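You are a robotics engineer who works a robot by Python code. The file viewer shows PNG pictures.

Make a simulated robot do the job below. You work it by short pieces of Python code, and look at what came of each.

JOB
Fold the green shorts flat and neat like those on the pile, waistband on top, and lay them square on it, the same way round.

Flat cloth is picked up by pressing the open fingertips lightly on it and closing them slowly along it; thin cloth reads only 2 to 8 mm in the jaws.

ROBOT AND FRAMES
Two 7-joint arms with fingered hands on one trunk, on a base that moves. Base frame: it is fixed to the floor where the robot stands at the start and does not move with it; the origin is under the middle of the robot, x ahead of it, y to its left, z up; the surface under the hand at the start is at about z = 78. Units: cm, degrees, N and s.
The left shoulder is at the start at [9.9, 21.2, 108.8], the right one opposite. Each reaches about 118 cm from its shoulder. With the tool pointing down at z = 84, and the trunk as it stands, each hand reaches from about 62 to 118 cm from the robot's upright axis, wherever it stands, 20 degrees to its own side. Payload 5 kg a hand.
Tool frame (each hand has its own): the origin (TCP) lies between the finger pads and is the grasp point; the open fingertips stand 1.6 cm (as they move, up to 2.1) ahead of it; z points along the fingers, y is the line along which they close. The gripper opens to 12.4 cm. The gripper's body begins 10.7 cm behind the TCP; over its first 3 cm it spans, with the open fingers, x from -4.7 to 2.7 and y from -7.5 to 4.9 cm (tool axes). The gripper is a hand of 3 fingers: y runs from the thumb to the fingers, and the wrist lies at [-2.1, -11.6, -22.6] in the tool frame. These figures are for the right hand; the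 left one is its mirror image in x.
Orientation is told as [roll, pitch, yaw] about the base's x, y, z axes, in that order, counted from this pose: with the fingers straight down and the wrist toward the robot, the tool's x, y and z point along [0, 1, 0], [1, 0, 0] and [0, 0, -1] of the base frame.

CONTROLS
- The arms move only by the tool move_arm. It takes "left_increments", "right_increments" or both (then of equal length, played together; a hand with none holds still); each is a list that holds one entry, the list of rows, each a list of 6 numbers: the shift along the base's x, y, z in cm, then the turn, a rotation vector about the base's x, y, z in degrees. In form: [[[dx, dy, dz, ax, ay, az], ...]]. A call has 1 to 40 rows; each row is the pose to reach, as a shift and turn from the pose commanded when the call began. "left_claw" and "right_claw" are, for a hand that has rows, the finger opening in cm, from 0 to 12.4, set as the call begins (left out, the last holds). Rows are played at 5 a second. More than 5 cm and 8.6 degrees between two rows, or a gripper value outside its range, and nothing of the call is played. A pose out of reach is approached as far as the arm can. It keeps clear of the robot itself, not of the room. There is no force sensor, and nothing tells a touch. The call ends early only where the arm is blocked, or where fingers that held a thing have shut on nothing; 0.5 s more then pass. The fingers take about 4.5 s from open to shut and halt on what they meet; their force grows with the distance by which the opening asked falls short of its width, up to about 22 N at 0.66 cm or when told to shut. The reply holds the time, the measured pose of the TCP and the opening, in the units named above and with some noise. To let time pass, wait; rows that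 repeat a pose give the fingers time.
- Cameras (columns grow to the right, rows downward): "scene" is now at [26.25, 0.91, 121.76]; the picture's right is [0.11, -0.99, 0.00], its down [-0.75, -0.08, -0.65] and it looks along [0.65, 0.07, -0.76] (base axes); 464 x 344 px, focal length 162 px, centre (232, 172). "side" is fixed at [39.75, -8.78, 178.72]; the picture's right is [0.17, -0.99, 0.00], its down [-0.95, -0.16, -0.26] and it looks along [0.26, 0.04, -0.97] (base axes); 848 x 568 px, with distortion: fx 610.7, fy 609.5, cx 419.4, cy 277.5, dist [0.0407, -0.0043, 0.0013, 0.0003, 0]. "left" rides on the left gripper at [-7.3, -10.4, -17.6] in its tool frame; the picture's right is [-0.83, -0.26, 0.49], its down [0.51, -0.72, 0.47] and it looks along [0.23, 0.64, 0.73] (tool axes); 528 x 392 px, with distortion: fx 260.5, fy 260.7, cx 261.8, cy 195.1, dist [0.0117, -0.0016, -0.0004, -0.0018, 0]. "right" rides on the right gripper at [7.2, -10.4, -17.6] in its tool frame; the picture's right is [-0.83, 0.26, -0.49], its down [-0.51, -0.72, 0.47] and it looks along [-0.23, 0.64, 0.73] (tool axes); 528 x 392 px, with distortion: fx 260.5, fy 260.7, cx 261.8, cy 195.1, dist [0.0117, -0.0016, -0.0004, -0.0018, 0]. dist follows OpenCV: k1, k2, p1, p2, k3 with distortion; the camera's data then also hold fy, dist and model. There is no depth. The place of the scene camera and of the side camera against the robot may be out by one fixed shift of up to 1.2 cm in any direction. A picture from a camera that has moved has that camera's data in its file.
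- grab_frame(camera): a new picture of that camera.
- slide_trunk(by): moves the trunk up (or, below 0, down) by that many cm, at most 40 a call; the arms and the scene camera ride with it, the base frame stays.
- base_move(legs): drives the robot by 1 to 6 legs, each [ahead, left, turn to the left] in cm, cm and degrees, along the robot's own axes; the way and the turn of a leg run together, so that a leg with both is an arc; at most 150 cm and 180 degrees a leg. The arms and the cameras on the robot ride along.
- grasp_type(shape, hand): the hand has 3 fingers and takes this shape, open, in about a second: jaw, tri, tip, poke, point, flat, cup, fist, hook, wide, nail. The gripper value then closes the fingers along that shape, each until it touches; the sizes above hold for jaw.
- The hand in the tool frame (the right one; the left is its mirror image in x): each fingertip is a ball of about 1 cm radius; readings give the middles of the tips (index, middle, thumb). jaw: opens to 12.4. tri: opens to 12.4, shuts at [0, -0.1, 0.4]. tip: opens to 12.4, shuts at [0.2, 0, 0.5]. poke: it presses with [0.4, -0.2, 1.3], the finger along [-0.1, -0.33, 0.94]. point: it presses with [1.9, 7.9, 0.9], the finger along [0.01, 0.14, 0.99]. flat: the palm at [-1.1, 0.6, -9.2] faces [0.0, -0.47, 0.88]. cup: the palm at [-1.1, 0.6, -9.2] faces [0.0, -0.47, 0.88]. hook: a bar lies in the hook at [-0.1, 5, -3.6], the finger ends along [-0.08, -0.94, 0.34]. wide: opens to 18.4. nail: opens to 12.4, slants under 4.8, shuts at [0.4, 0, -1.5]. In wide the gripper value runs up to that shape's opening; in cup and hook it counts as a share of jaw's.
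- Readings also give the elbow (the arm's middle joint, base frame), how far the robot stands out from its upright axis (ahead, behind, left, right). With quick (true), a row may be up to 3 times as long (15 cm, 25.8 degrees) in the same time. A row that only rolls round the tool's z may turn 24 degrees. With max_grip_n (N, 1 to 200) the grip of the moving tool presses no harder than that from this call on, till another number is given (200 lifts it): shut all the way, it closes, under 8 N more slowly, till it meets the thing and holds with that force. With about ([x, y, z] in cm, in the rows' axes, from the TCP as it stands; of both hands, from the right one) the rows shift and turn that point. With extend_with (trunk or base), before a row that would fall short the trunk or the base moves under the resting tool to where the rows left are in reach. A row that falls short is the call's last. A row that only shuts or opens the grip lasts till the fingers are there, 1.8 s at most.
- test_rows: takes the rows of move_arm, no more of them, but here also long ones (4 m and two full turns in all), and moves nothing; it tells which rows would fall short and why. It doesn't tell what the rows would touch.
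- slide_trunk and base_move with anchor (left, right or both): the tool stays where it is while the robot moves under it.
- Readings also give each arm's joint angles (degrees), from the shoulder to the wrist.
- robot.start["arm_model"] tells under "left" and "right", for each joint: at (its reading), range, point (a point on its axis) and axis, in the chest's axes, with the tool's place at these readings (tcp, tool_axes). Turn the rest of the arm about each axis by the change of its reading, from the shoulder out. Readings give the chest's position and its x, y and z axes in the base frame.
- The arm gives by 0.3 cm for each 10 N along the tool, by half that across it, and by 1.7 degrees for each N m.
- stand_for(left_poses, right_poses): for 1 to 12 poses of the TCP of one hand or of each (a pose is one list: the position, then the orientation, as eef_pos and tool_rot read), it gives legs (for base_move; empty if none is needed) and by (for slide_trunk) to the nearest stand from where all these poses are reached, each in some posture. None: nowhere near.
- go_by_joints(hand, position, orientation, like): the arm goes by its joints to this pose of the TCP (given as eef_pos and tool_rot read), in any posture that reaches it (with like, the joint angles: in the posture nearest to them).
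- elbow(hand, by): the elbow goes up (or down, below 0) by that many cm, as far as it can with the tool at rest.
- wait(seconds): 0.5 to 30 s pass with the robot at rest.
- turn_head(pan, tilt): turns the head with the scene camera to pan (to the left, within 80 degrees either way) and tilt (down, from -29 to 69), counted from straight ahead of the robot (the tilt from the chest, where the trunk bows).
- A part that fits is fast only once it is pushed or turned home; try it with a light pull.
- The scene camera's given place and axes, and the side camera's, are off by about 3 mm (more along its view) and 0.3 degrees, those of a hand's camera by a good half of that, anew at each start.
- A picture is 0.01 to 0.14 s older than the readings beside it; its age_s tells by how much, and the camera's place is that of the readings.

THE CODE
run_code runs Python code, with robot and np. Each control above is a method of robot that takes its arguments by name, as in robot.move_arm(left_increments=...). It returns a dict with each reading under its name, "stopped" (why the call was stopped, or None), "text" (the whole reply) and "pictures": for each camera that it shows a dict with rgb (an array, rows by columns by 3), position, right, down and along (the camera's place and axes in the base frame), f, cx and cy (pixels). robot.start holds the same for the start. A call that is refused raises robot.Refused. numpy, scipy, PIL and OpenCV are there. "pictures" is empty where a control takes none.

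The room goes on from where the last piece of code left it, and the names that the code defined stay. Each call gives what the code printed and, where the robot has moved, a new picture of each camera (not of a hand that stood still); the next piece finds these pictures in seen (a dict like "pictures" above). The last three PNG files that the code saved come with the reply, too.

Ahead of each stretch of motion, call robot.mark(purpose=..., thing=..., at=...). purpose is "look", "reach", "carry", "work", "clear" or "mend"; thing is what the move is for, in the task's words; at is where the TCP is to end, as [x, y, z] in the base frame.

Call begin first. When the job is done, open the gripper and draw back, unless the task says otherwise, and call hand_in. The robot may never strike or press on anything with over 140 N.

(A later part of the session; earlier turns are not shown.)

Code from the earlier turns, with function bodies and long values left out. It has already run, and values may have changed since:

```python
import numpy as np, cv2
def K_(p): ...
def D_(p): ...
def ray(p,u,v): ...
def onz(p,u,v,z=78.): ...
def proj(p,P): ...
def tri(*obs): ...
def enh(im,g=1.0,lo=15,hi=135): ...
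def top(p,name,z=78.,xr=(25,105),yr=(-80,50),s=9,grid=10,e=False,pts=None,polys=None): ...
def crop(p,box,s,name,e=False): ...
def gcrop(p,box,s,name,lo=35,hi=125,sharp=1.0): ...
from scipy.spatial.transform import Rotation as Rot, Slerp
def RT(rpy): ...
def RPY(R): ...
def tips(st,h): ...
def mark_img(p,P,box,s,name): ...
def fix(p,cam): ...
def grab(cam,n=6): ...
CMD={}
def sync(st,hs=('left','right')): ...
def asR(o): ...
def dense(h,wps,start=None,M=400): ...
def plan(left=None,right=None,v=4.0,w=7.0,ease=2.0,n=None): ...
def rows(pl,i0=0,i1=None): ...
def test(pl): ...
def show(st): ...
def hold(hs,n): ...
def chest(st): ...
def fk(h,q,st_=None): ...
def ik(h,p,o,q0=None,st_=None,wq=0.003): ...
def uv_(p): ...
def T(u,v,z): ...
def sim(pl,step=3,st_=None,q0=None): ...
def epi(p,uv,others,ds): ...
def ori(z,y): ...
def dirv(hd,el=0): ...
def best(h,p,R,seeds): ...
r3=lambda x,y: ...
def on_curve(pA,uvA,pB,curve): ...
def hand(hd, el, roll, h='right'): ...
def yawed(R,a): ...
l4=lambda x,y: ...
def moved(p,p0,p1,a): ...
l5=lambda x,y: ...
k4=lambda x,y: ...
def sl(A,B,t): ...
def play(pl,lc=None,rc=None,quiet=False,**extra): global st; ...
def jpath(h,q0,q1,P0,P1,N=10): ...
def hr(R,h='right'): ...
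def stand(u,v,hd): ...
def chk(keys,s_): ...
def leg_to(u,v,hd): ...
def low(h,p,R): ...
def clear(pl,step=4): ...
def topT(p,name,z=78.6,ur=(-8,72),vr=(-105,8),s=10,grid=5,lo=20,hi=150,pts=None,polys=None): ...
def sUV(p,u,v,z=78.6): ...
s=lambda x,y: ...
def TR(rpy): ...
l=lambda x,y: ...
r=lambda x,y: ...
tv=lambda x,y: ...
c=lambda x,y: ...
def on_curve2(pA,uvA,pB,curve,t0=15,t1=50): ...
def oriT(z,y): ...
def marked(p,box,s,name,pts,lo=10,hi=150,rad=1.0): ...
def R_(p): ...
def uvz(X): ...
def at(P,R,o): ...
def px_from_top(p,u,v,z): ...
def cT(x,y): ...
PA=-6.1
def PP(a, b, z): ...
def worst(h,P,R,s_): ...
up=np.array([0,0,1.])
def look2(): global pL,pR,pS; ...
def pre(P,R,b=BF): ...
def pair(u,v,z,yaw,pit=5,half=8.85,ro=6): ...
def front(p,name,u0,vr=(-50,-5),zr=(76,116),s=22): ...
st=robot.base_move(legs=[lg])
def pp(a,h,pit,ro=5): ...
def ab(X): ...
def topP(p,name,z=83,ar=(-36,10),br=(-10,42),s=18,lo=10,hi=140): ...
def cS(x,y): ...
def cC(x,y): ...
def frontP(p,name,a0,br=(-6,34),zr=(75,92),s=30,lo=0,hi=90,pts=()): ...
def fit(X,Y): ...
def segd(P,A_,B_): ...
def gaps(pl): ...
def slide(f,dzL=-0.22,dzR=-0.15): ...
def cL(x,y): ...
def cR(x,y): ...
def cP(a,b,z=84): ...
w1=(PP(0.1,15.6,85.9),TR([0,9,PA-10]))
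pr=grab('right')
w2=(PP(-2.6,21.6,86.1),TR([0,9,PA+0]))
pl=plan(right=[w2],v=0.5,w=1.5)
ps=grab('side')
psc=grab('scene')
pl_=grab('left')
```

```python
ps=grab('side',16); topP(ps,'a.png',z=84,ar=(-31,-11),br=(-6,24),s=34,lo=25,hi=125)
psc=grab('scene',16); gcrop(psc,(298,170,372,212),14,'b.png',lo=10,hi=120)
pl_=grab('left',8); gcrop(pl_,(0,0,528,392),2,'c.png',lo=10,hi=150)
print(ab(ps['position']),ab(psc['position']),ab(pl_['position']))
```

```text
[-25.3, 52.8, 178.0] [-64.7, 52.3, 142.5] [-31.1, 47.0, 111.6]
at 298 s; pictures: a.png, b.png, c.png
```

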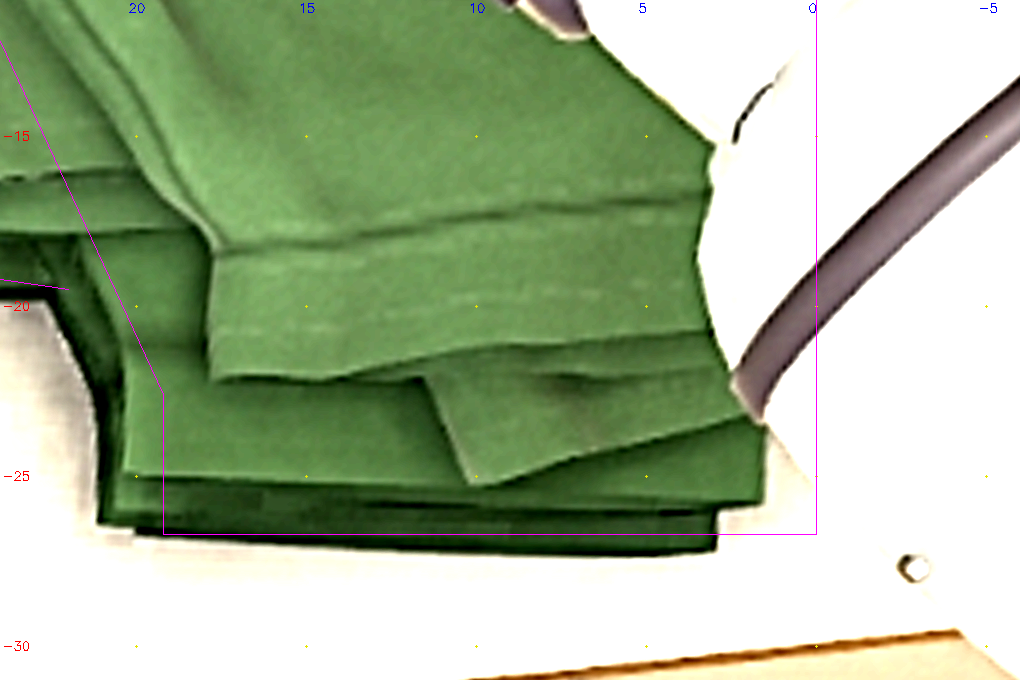

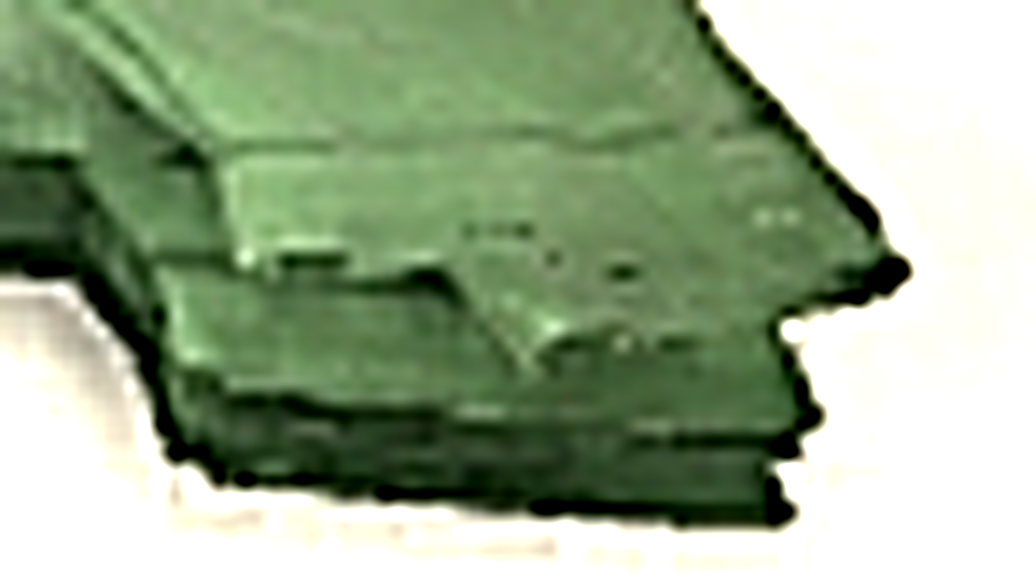

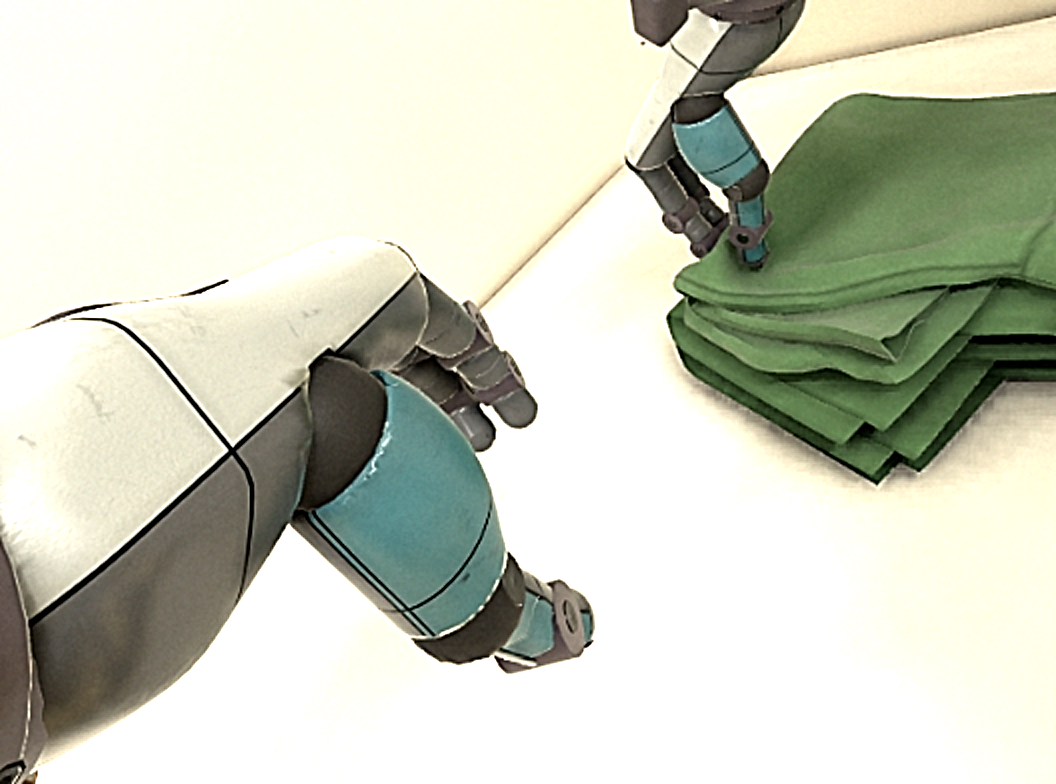

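```python
for z in (83.5,84.5):
    print(z,'waist right',ab(onz(psc,298+905/14-.5,170+268/14-.5,z)),'low corner',ab(onz(psc,298+532/14-.5,170+372/14-.5,z)),'upper',ab(onz(psc,298+240/14-.5,170+272/14-.5,z)))
def sidepx(a,b,z=84): return proj(ps,np.array([PP(a,b,z)]))[0]
for nm,s_,c_ in [('low',(-25.3,10.2),(532,372)),('up',(-22.1,17.8),(240,272)),('pile',(-24.9,20.3),(180,362))]:
    X,e=tri((ps,*sidepx(*s_)),(psc,298+c_[0]/14-.5,170+c_[1]/14-.5)); print(nm,ab(X),e)
def RL(yaw,tilt,pit=0):
    # closing axis at yaw (pile frame); tilt: wrist leaned about the closing axis toward the robot
    R0=TR([0,pit,PA+yaw]); return Rot.from_rotvec(R0[:,1]*np.radians(tilt)).as_matrix()@R0
qL=np.array(st['left_joint angles'])
for yaw in (-76,):
  for tilt in (-15,0,15):
    R=RL(yaw,tilt)
    for P in (PP(-23.4,6.6,84.6),PP(-23.4,16,85.2)):
        c,w=low('left',P,R); print(yaw,tilt,'cam',ab(c),'wr',ab(w),best('left',P,R,[qL]),gaps({'left':[(P,R)]}))
print('right',[ab(x) for x in low('right',*CMD['right'])],ab(st['right_elbow']),st['right_joint angles'])
```

```text
83.5 waist right [-20.7, -2.9, 83.5] low corner [-25.2, 10.2, 83.5] upper [-21.9, 18.1, 83.5]
84.5 waist right [-21.4, -2.0, 84.5] low corner [-25.9, 10.9, 84.5] upper [-22.7, 18.7, 84.5]
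low [-25.3, 10.1, 83.5] [0.13, 0.13]
up [-22.0, 17.9, 83.6] [0.23, 0.23]
pile [-24.8, 20.1, 82.6] [0.26, 0.26]
-76 -15 cam [-28.2, 16.1, 103.5] wr [-18.6, 19.8, 105.9] q[85, -10, -77, 59, 77, -55, -8] elb[27, -5, 108] wr[53, -41, 106] [22.2 19.3 12.4  9.1]
-76 -15 cam [-28.2, 25.5, 104.1] wr [-18.6, 29.2, 106.5] q[84, 2, -77, 74, 77, -57, -5] elb[27, 5, 106] wr[51, -32, 106] [18.5 19.7  8.6 13.1]
-76 0 cam [-32.9, 14.9, 102.2] wr [-24.2, 18.4, 107.2] q[89, -9, -86, 68, 63, -51, 4] elb[29, -3, 110] wr[48, -43, 107] [26.8 24.2 17.6 14. ]
-76 0 cam [-32.9, 24.3, 102.8] wr [-24.2, 27.8, 107.8] q[90, 3, -87, 82, 63, -52, 8] elb[29, 7, 110] wr[46, -34, 108] [23.3 24.1 14.2 16.1]
-76 15 cam [-37.1, 13.9, 99.7] wr [-29.9, 16.9, 107.0] q[92, -9, -93, 74, 46, -52, 16] elb[29, -4, 112] wr[42, -46, 107] [31.3 29.1 23.2 19.8]
-76 15 cam [-37.1, 23.3, 100.3] wr [-29.9, 26.3, 107.6] q[95, 2, -95, 88, 45, -53, 20] elb[30, 6, 113] wr[41, -37, 108] [27.9 28.6 19.5 20.7]
right [[-10.1, 28.8, 105.1], [-10.5, 19.5, 110.2]] [-45.2, -0.9, 128.7] [115.5, 44.0, -117.5, 84.2, -108.4, 43.8, -130.4]
at 298 s; pictures: none, as the robot has not moved
```

```python
Rr=TR([0,9,PA+0]); Rp=TR([0,9,PA-8])
park=PP(-4,3,98)
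print(worst('right',park,Rp,st), best('right',park,Rp,[np.array(st['right_joint angles'])]))
robot.mark(purpose='clear',thing='green shorts: let go of the fold',at=[float(x) for x in park])
pl=plan(right=[(PP(-0.7,21.8,86.6),Rr)],n=7,ease=1.5)
play(pl,rc=4.6,quiet=True)
print(st['right_finger_gap'],ab(st['right_eef_pos']), [ab(t) for t in tips(st,'right')])
pl=plan(right=[(PP(-0.2,21.6,89.5),Rr),(PP(-0.8,19,94),TR([0,9,PA-2])),(park,Rp)],v=2.5,w=4)
test(pl); play(pl,quiet=True)
print(uv_(st['right_elbow']),st['right_joint angles'])
ps=grab('side',12); topP(ps,'a.png',z=84)
psc=grab('scene'); gcrop(psc,(255,115,385,225),8,'b.png',lo=10,hi=150)
pl_=grab('left'); gcrop(pl_,(280,0,528,260),4,'c.png',lo=10,hi=150)
```

```text
(np.float64(74.59957047448808), np.float64(-103.23557110428432)) q[117, 59, -104, 81, -101, 55, -147] elb[23, -75, 130] wr[63, -57, 122]
["right joints allow a turn about the tool's z of: [130.0, -20.0]"]
4.52 [-0.7, 21.8, 86.6] [[2.3, 22.7, 85.6], [2.4, 20.2, 85.7], [-4.1, 21.8, 86.7]]
13 rows: every row is in reach
right fingertips at the last pose, as now bent (base frame): [[73.4, -53.6, 97.0], [73.6, -56.0, 97.1], [66.9, -54.8, 98.1]]
["right joints allow a turn about the tool's z of: [140.0, -10.0]"]
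[ -24.12342241 -102.70088944] [123.7, 57.6, -115.0, 81.0, -96.5, 50.7, -147.3]
at 303 s; pictures: scene, right, side, a.png, b.png, c.png
```

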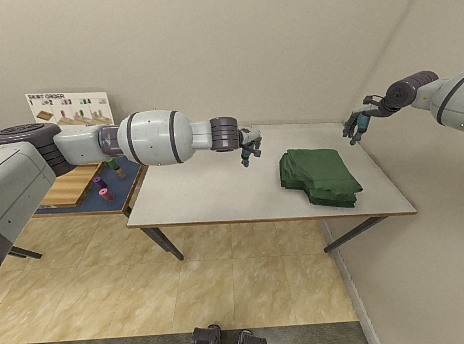

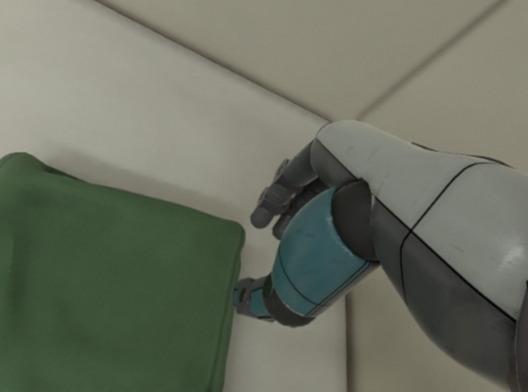

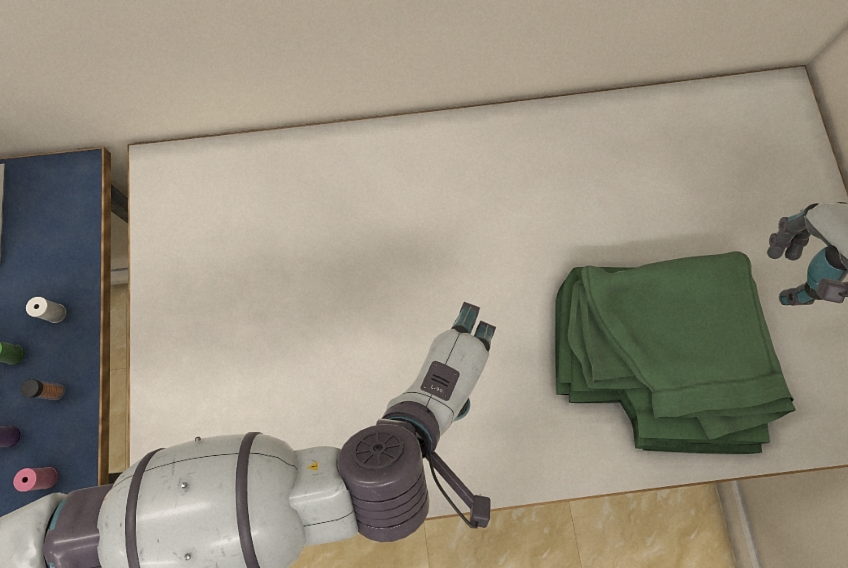

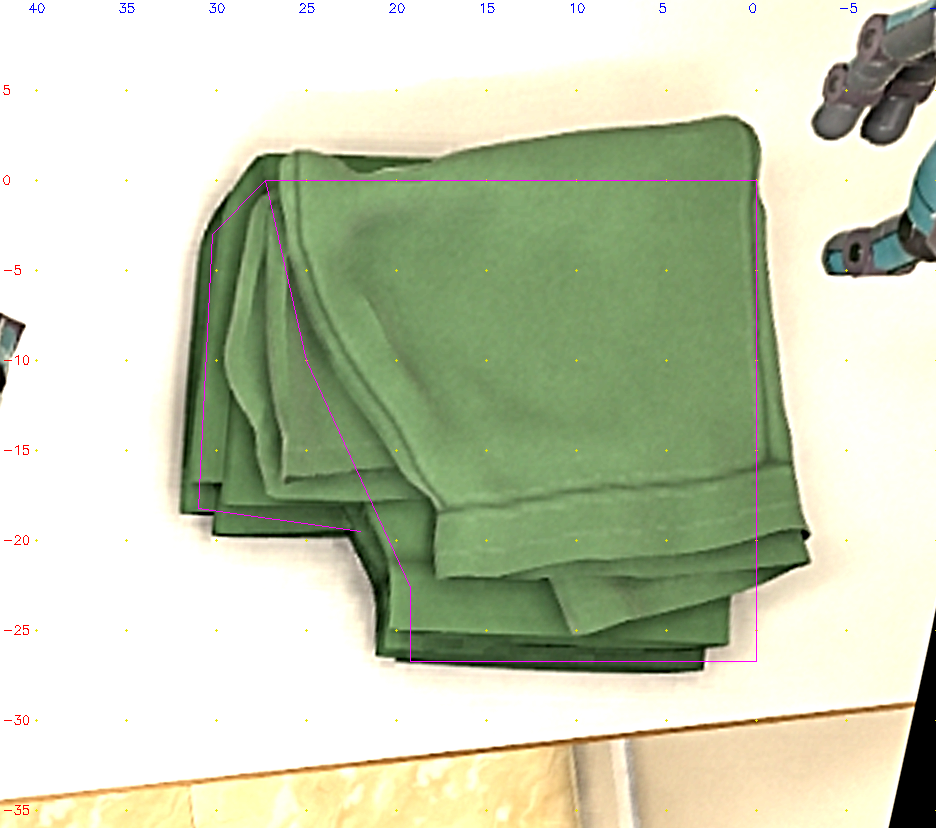

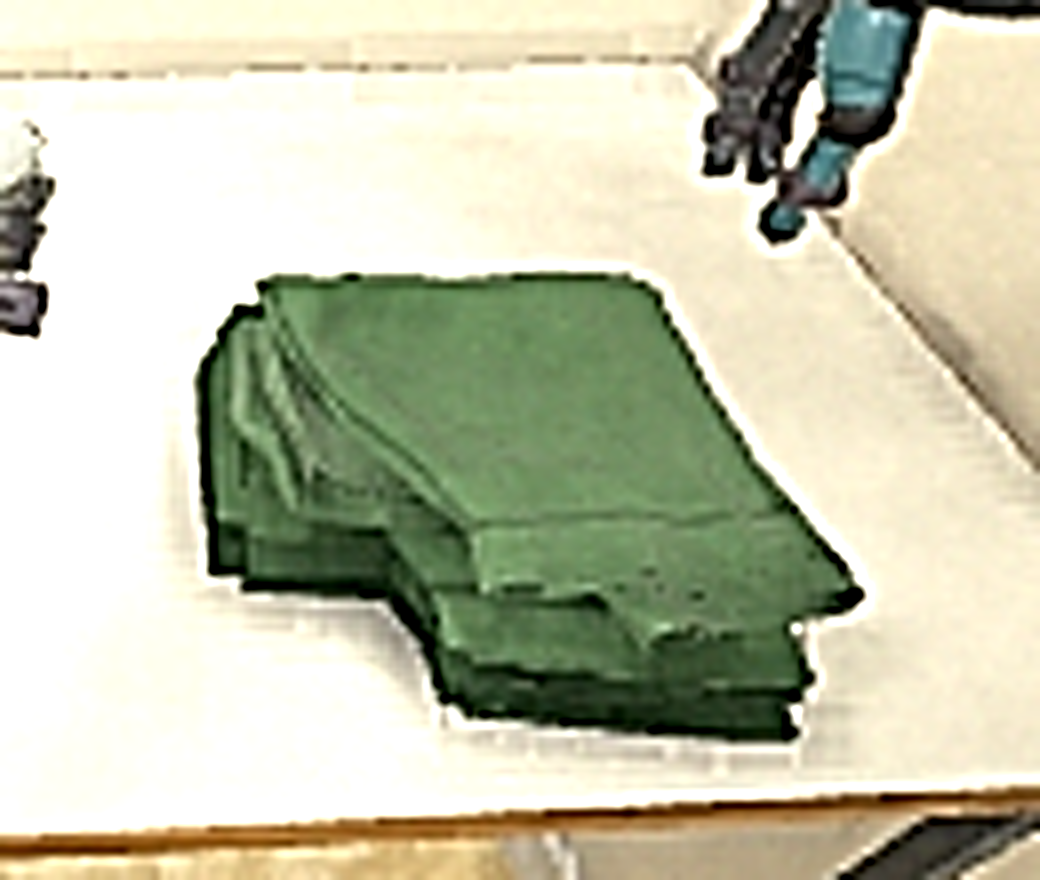

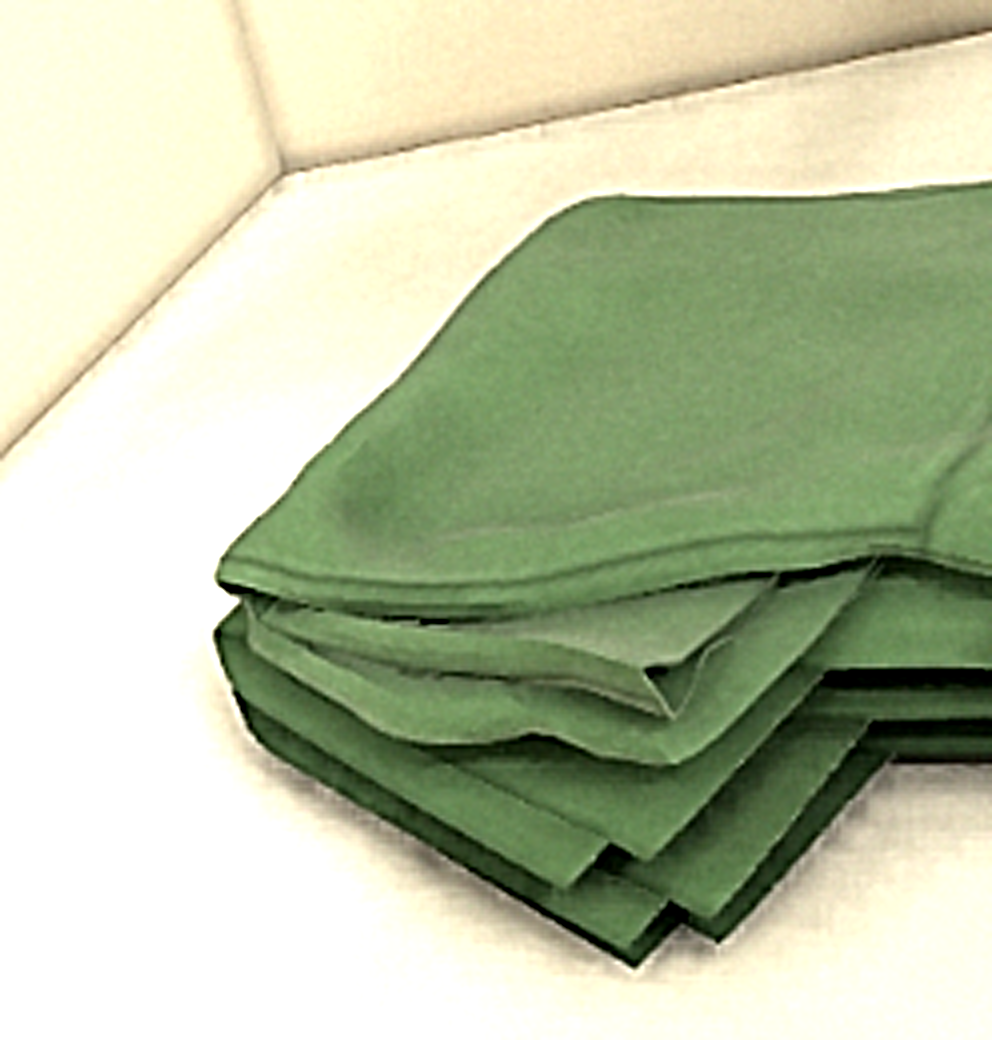

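```python
robot.mark(purpose='mend',thing='green shorts: reach for the lower waistband corner',at=[float(x) for x in PP(-23.6,8,85)])
st=robot.grasp_type(shape='tip',hand='left'); print(st['text'])
R1=RL(-76,8)
pl=plan(left=[(PP(-22,26,94),RL(-55,4,-6)),(PP(-24,10,89),R1)],v=3,w=5)
test(pl); print(gaps(pl)); sim(pl,step=4)
```

```text
time: 303.9
left_eef_pos: [50.4, -13.59, 96.03]
left_tool_rot: [-3.1, -11.8, -13.1]
left_finger_gap: 11.64
left_shape: tip
left_fingertips: [[-0.01, 6.93, 0.4], [1.34, -0.38, -5.54], [0.13, -7.18, 0.18]]
left_joint angles: [94.5, 39.2, -86.0, 118.3, 31.0, -64.1, 69.0]
left_elbow: [18.0, 33.9, 116.59]
right_eef_pos: [70.33, -54.68, 98.03]
right_tool_rot: [0.3, 8.9, 3.0]
right_finger_gap: 4.52
right_shape: jaw
right_fingertips: [[0.79, 3.25, 0.5], [-1.53, 3.19, 0.39], [-0.02, -3.38, 0.4]]
right_joint angles: [123.8, 57.6, -115.0, 81.0, -96.5, 50.8, -147.2]
right_elbow: [23.19, -74.8, 132.58]
trunk travel left (down, up): [-47.7, 8.7]
robot x, y, heading: [-18.64, -20.17, 7.6]
stands out: [92.0, 26.0, 56.0, 68.0]
chest position: [-14.49, -19.55, 129.41]
chest axes: [[0.9141, 0.1223, -0.3865], [-0.1326, 0.9912, 0.0], [0.3831, 0.0513, 0.9223]]
head pan, tilt: [6.1, 49.3]
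15 rows: every row is in reach
left fingertips at the last pose, as now bent (base frame): [[52.4, -57.7, 88.6], [49.7, -50.9, 94.6], [46.4, -44.9, 88.8]]
[28.7 33.  19.6 26.8]
left 0 [ 50. -14.  96.] [ -3. -12. -14.] q [ 93.  38. -85. 118.  31. -64.  67.] err 0.0 0.0 elb [ 18.  33. 116.] wr [ 36.  -7. 116.]
left 4 [ 49. -25.  95.] [  1.  -9. -30.] q [ 95.  27. -87. 113.  36. -63.  56.] err 0.0 0.0 elb [ 24.  26. 115.] wr [ 37. -16. 116.]
left 8 [ 48. -37.  94.] [  5.  -5. -47.] q [ 96.  14. -88. 102.  44. -59.  40.] err 0.0 0.0 elb [ 28.  16. 115.] wr [ 39. -27. 115.]
left 12 [ 49. -49.  90.] [  7.  -1. -62.] q [ 95.  -0. -89.  85.  53. -55.  20.] err 0.0 0.0 elb [ 30.   4. 114.] wr [ 43. -39. 113.]
left 14 [ 49. -51.  89.] [  8.   0. -65.] q [ 94.  -4. -88.  80.  55. -55.  13.] err 0.0 0.0 elb [ 30.   1. 113.] wr [ 44. -41. 112.]
at 304 s; pictures: scene, left, side
```

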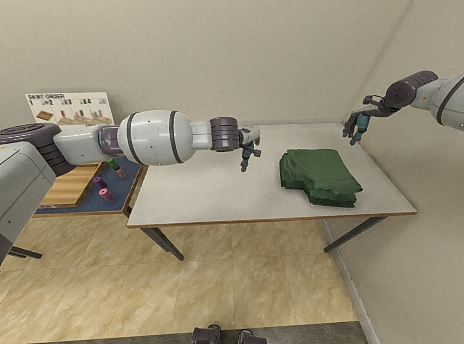

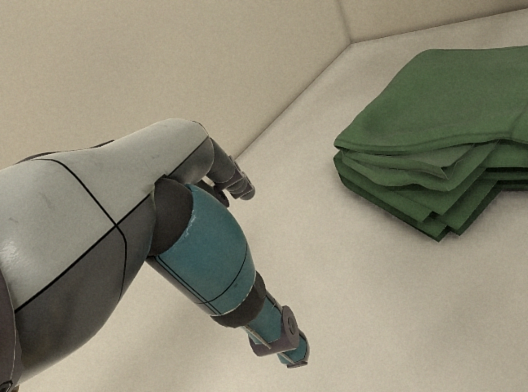

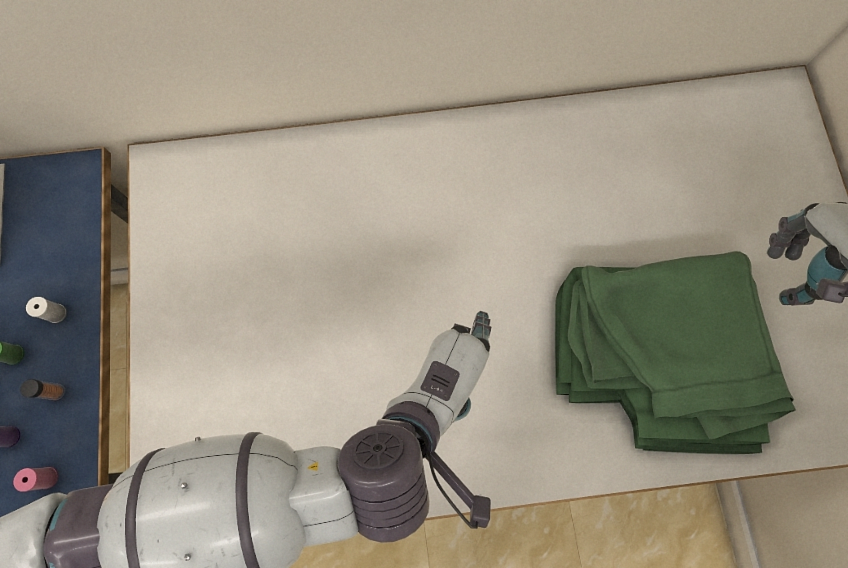

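```python
R1=RL(-76,8)
pl=plan(left=[(PP(-22,28,93.5),RL(-52,4,-6)),(PP(-24.3,11,88),R1)],v=3,w=5)
play(pl,lc=4.5,quiet=True)
print(st['left_finger_gap'],ab(st['left_eef_pos']), [ab(t) for t in tips(st,'left')],st['left_fingertips'])
pl_=grab('left',10); gcrop(pl_,(180,120,528,392),3,'c.png',lo=10,hi=130)
ps=grab('side',8); topP(ps,'a.png',z=84)
psc=grab('scene'); gcrop(psc,(255,115,385,225),8,'b.png',lo=10,hi=150)
hv=pl_
```

```text
["left joints allow a turn about the tool's z of: [80.0, -100.0]"]
4.64 [-24.3, 11.0, 88.0] [[-23.6, 8.0, 87.5], [-23.9, 11.6, 93.7], [-25.1, 14.3, 87.7]] [[-0.07, 3.13, 0.43], [1.3, -0.49, -5.63], [0.02, -3.34, 0.31]]
at 309 s; pictures: scene, left, side, c.png, a.png, b.png
```

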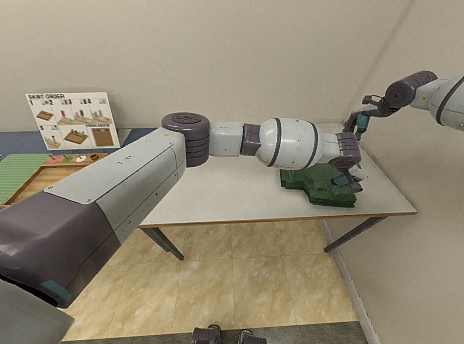

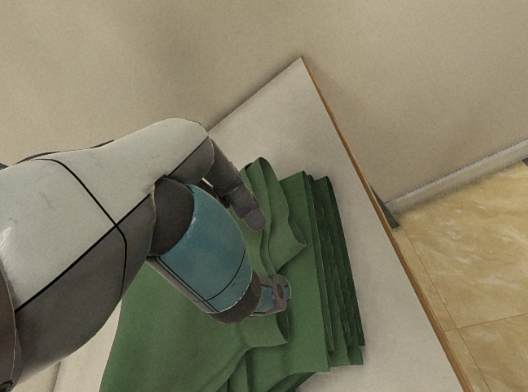

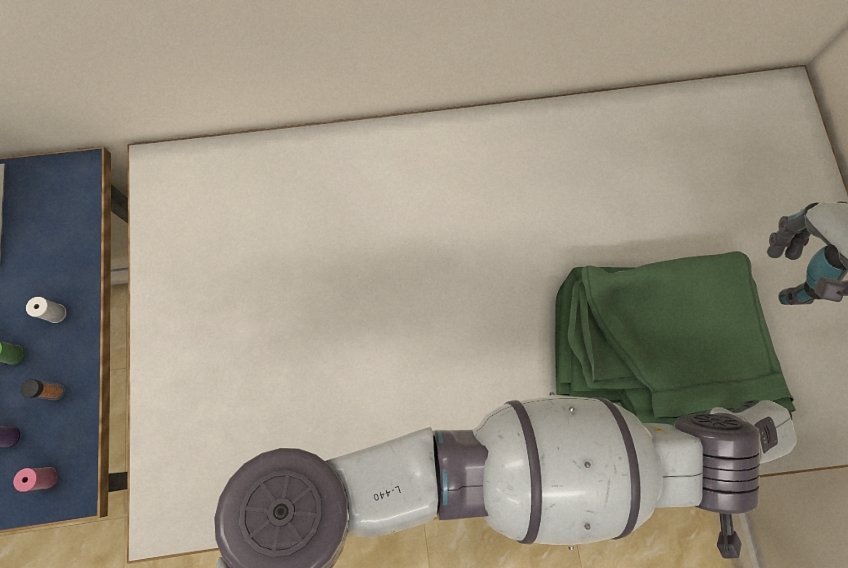

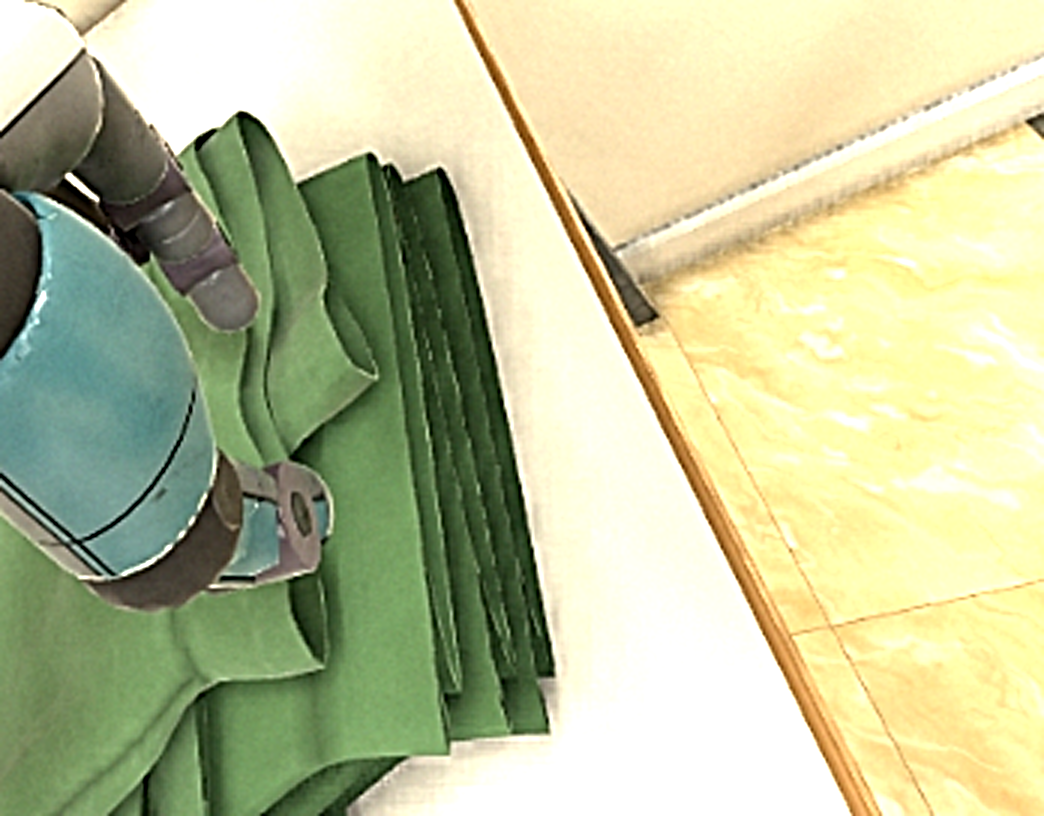

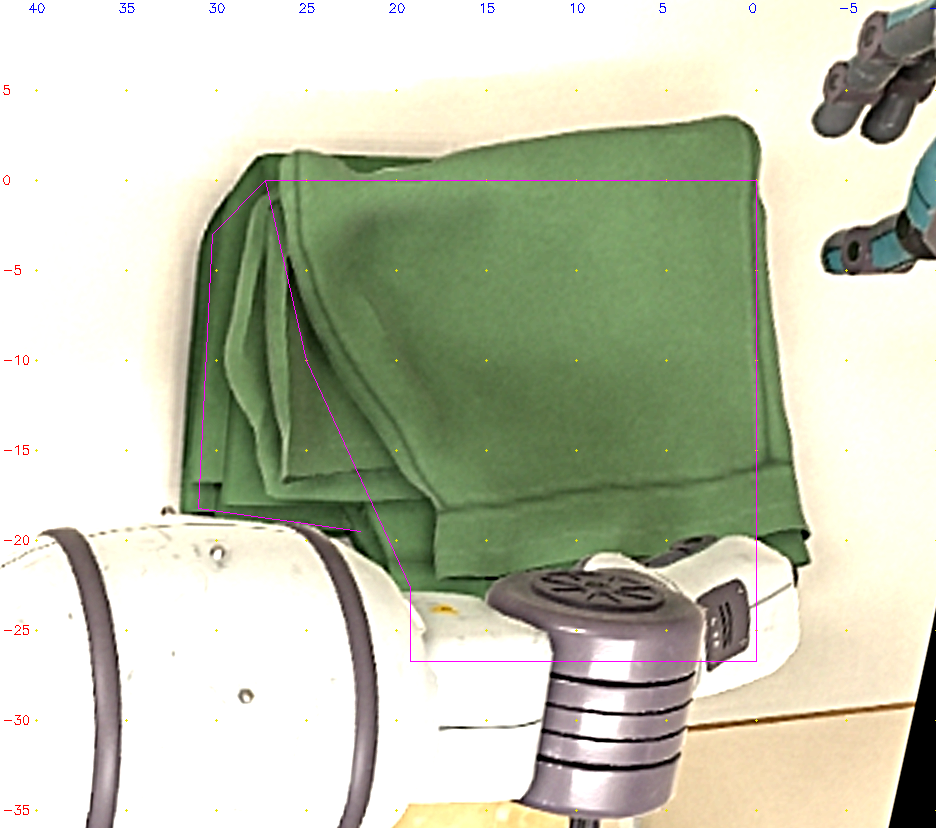

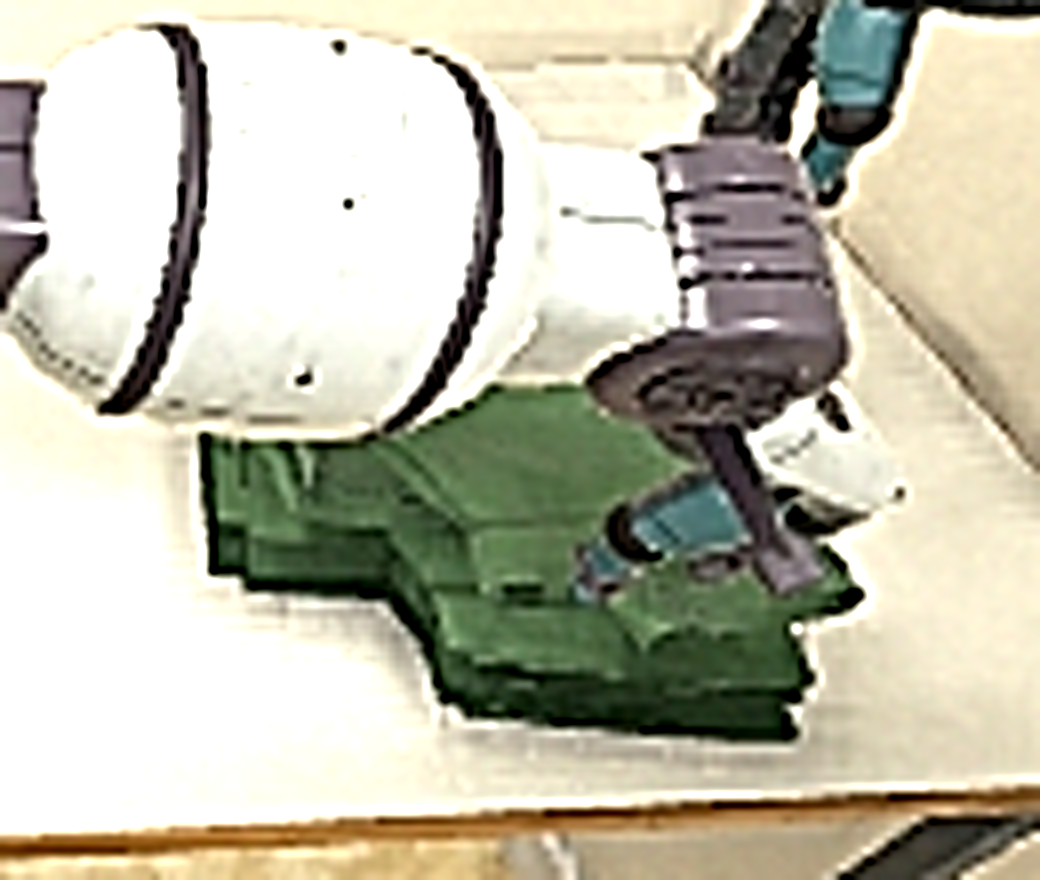

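```python
hv=grab('left',24)
gcrop(hv,(230,145,340,290),8,'a.png',lo=15,hi=105)
topP(hv,'b.png',z=83.5,ar=(-30,-16),br=(-6,22),s=38,lo=15,hi=115)
print(ab(hv['position']))
def hp(x,y): return (180+x/3-.5,120+y/3-.5)
sidepx=lambda a,b,z=84: proj(ps,np.array([PP(a,b,z)]))[0]
for nm,s_,c_ in [('low',(-25.3,10.2),(378,378)),('up',(-22.1,17.8),(322,668)),('pile',(-24.9,20.3),(446,752)),('wr',(-21.3,-3),(240,112))]:
    X,e=tri((ps,*sidepx(*s_)),(hv,*hp(*c_))); print(nm,ab(X),e)
for z in (82.6,82.9): print(ab(onz(hv,*hp(446,752),z)),ab(onz(hv,*hp(368,154),z)),ab(onz(hv,*hp(405,410),z)))
```

```text
[-36.1, 18.9, 104.5]
low [-25.3, 9.3, 81.9] [0.08, 0.08]
up [-22.1, 17.4, 82.4] [0.18, 0.18]
pile [-25.0, 19.6, 81.4] [0.21, 0.21]
wr [-21.3, -3.8, 82.8] [0.11, 0.11]
[-25.7, 19.7, 82.6] [-26.8, 1.2, 82.6] [-26.4, 11.0, 82.6]
[-25.9, 19.7, 82.9] [-26.9, 1.4, 82.9] [-26.5, 11.1, 82.9]
at 309 s; pictures: a.png, b.png
```

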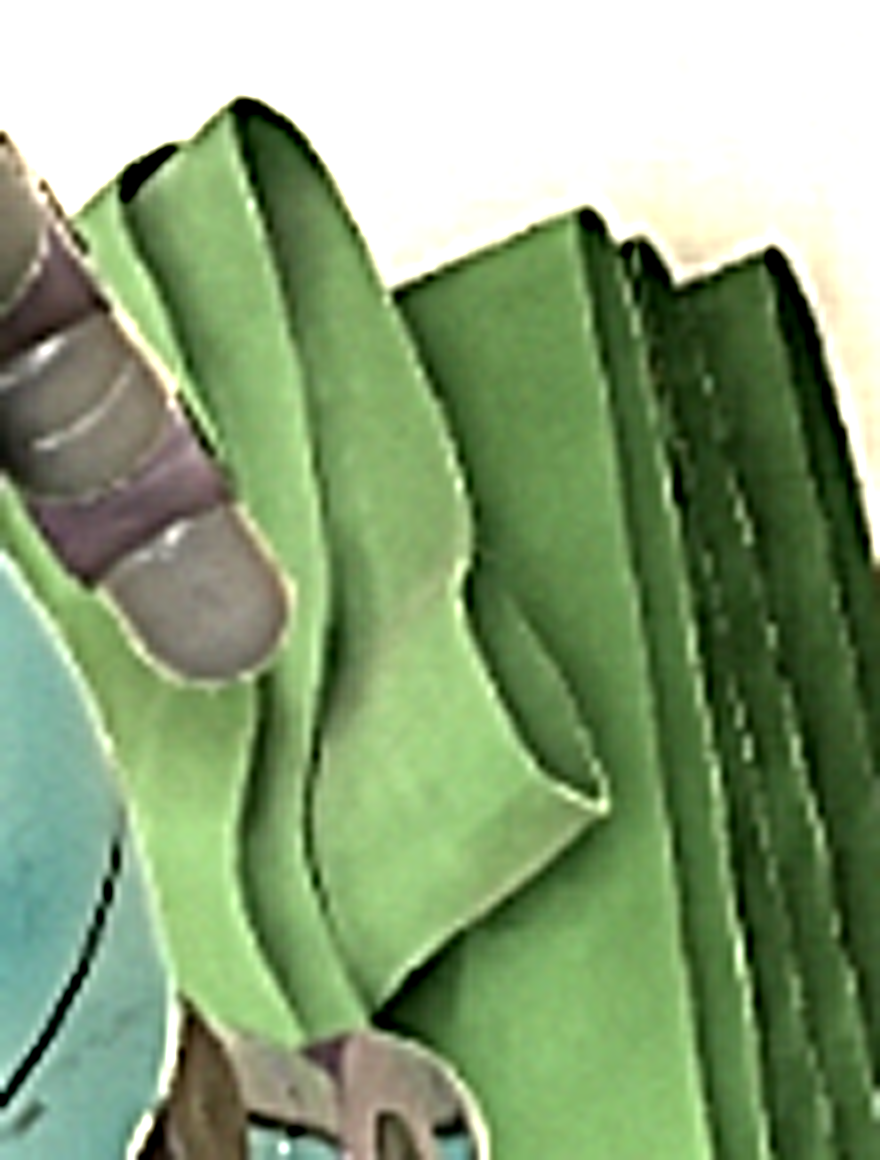

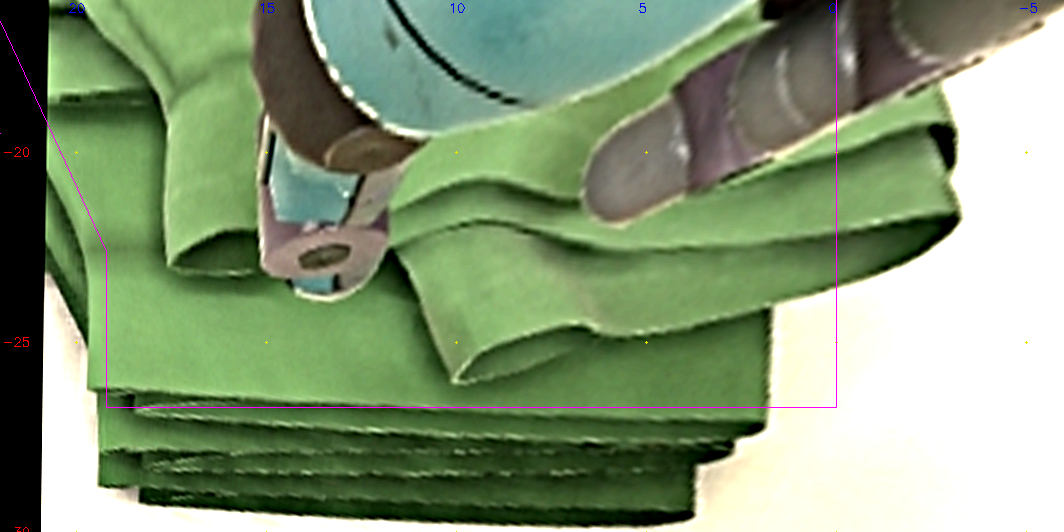

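```python
R2L=RL(-80,8,-3.2)
fi=np.array([-0.04,3.13,0.43]); ft=np.array([0.04,-3.34,0.31])
Pd=at(PP(-24.05,5.6,84.17),R2L,fi)
print(ab(Pd), np.round(ab(Pd+R2L@ft),2),(Pd+R2L@ft)[2])
pl=plan(left=[(Pd+up*1.6+R2L[:,1]*(-0.1),R2L),(Pd,R2L)],v=0.8,w=2)
play(pl,quiet=True)
def rep(h='left'):
    print(h,'gap',st[h+'_finger_gap'],'tcp',ab(st[h+'_eef_pos']),'d',(np.array(st[h+'_eef_pos'])-CMD[h][0]).round(2),[ (ab(t)[:2],round(t[2],2)) for t in tips(st,h)])
rep()
hv2=grab('left',12); gcrop(hv2,(215,170,345,340),6,'a.png',lo=15,hi=105)
psc=grab('scene'); gcrop(psc,(298,170,372,212),14,'b.png',lo=10,hi=120)
```

```text
[-24.6, 8.7, 84.4] [-25.1  12.   83.9] 83.93859823135224
["left joints allow a turn about the tool's z of: [70.0, -100.0]"]
left gap 4.52 tcp [-24.7, 8.7, 84.5] d [-0.05  0.03  0.1 ] [([-24.1, 5.6], np.float64(84.26)), ([-24.3, 9.6], np.float64(90.25)), ([-25.2, 12.0], np.float64(84.01))]
at 312 s; pictures: scene, left, side, a.png, b.png
```

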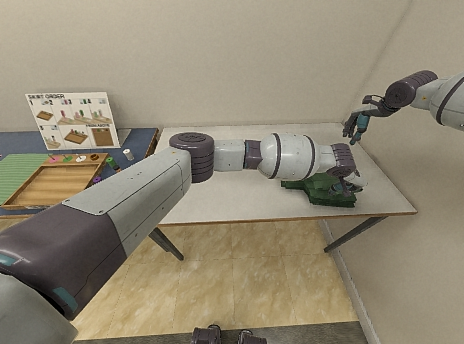

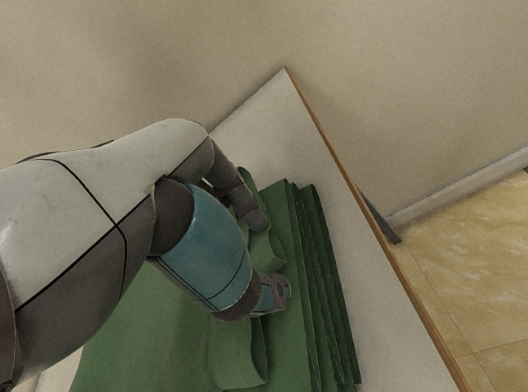

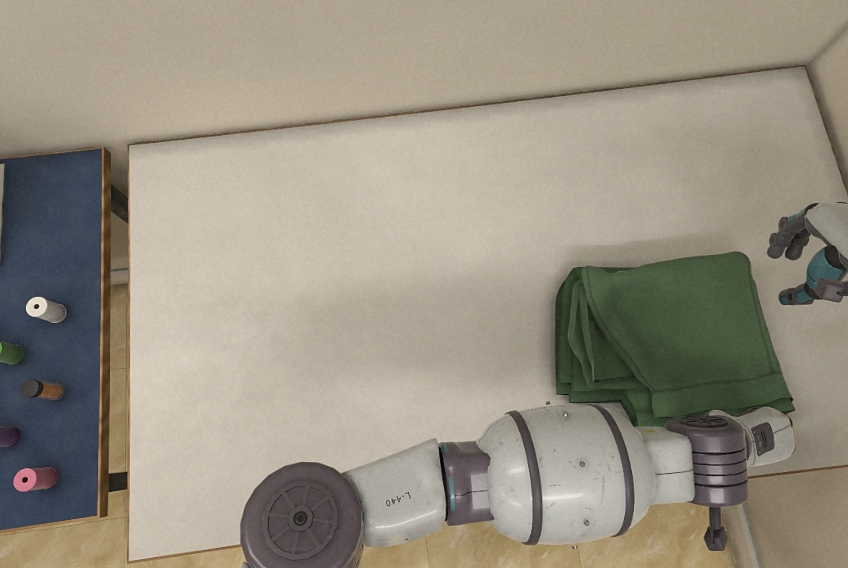

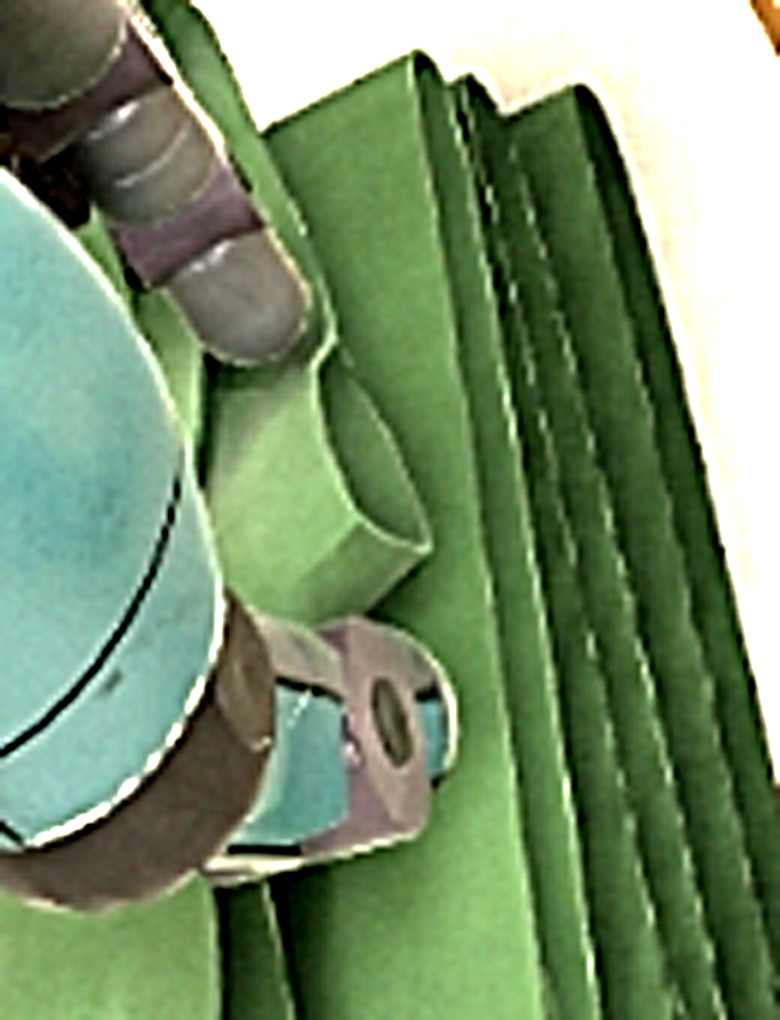

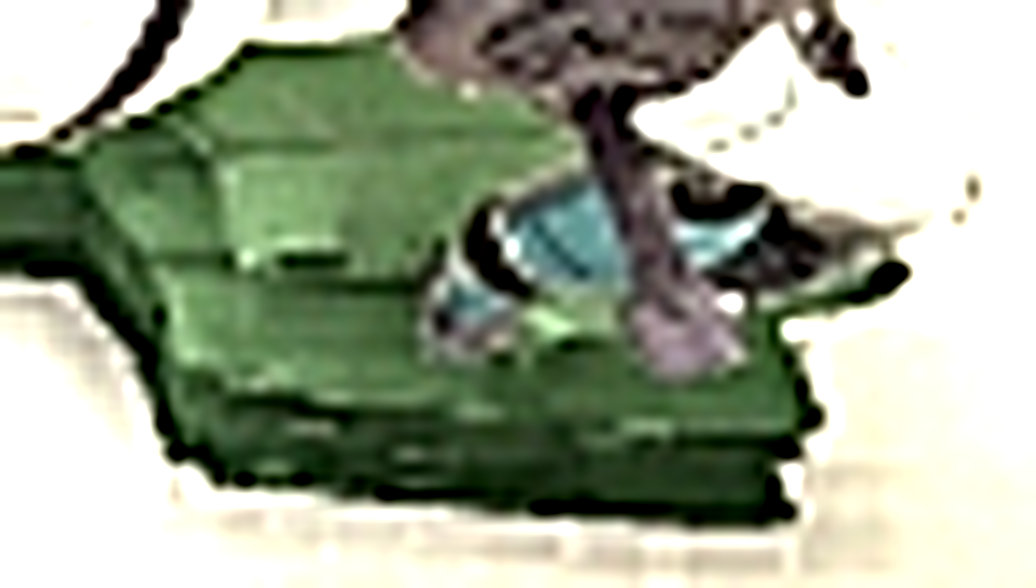

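```python
P0=CMD['left'][0].copy(); ey=R2L[:,1]
L=[(P0+ey*1.9*min(1,(i+1)/7)+up*0.04*min(1,(i+1)/7),R2L) for i in range(9)]
play({'left':L},lc=0,quiet=True)
rep()
hv3=grab('left',12); gcrop(hv3,(215,170,345,340),6,'a.png',lo=15,hi=105)
psc=grab('scene'); gcrop(psc,(298,170,372,212),14,'b.png',lo=10,hi=120)
```

```text
["left joints allow a turn about the tool's z of: [60.0, -90.0]"]
left gap 0.0 tcp [-24.3, 6.9, 84.6] d [-0.01  0.04  0.08] [([-24.3, 6.0], np.float64(84.1)), ([-24.1, 7.8], np.float64(91.54)), ([-24.4, 7.9], np.float64(84.1))]
at 315 s; pictures: scene, left, side, a.png, b.png
```

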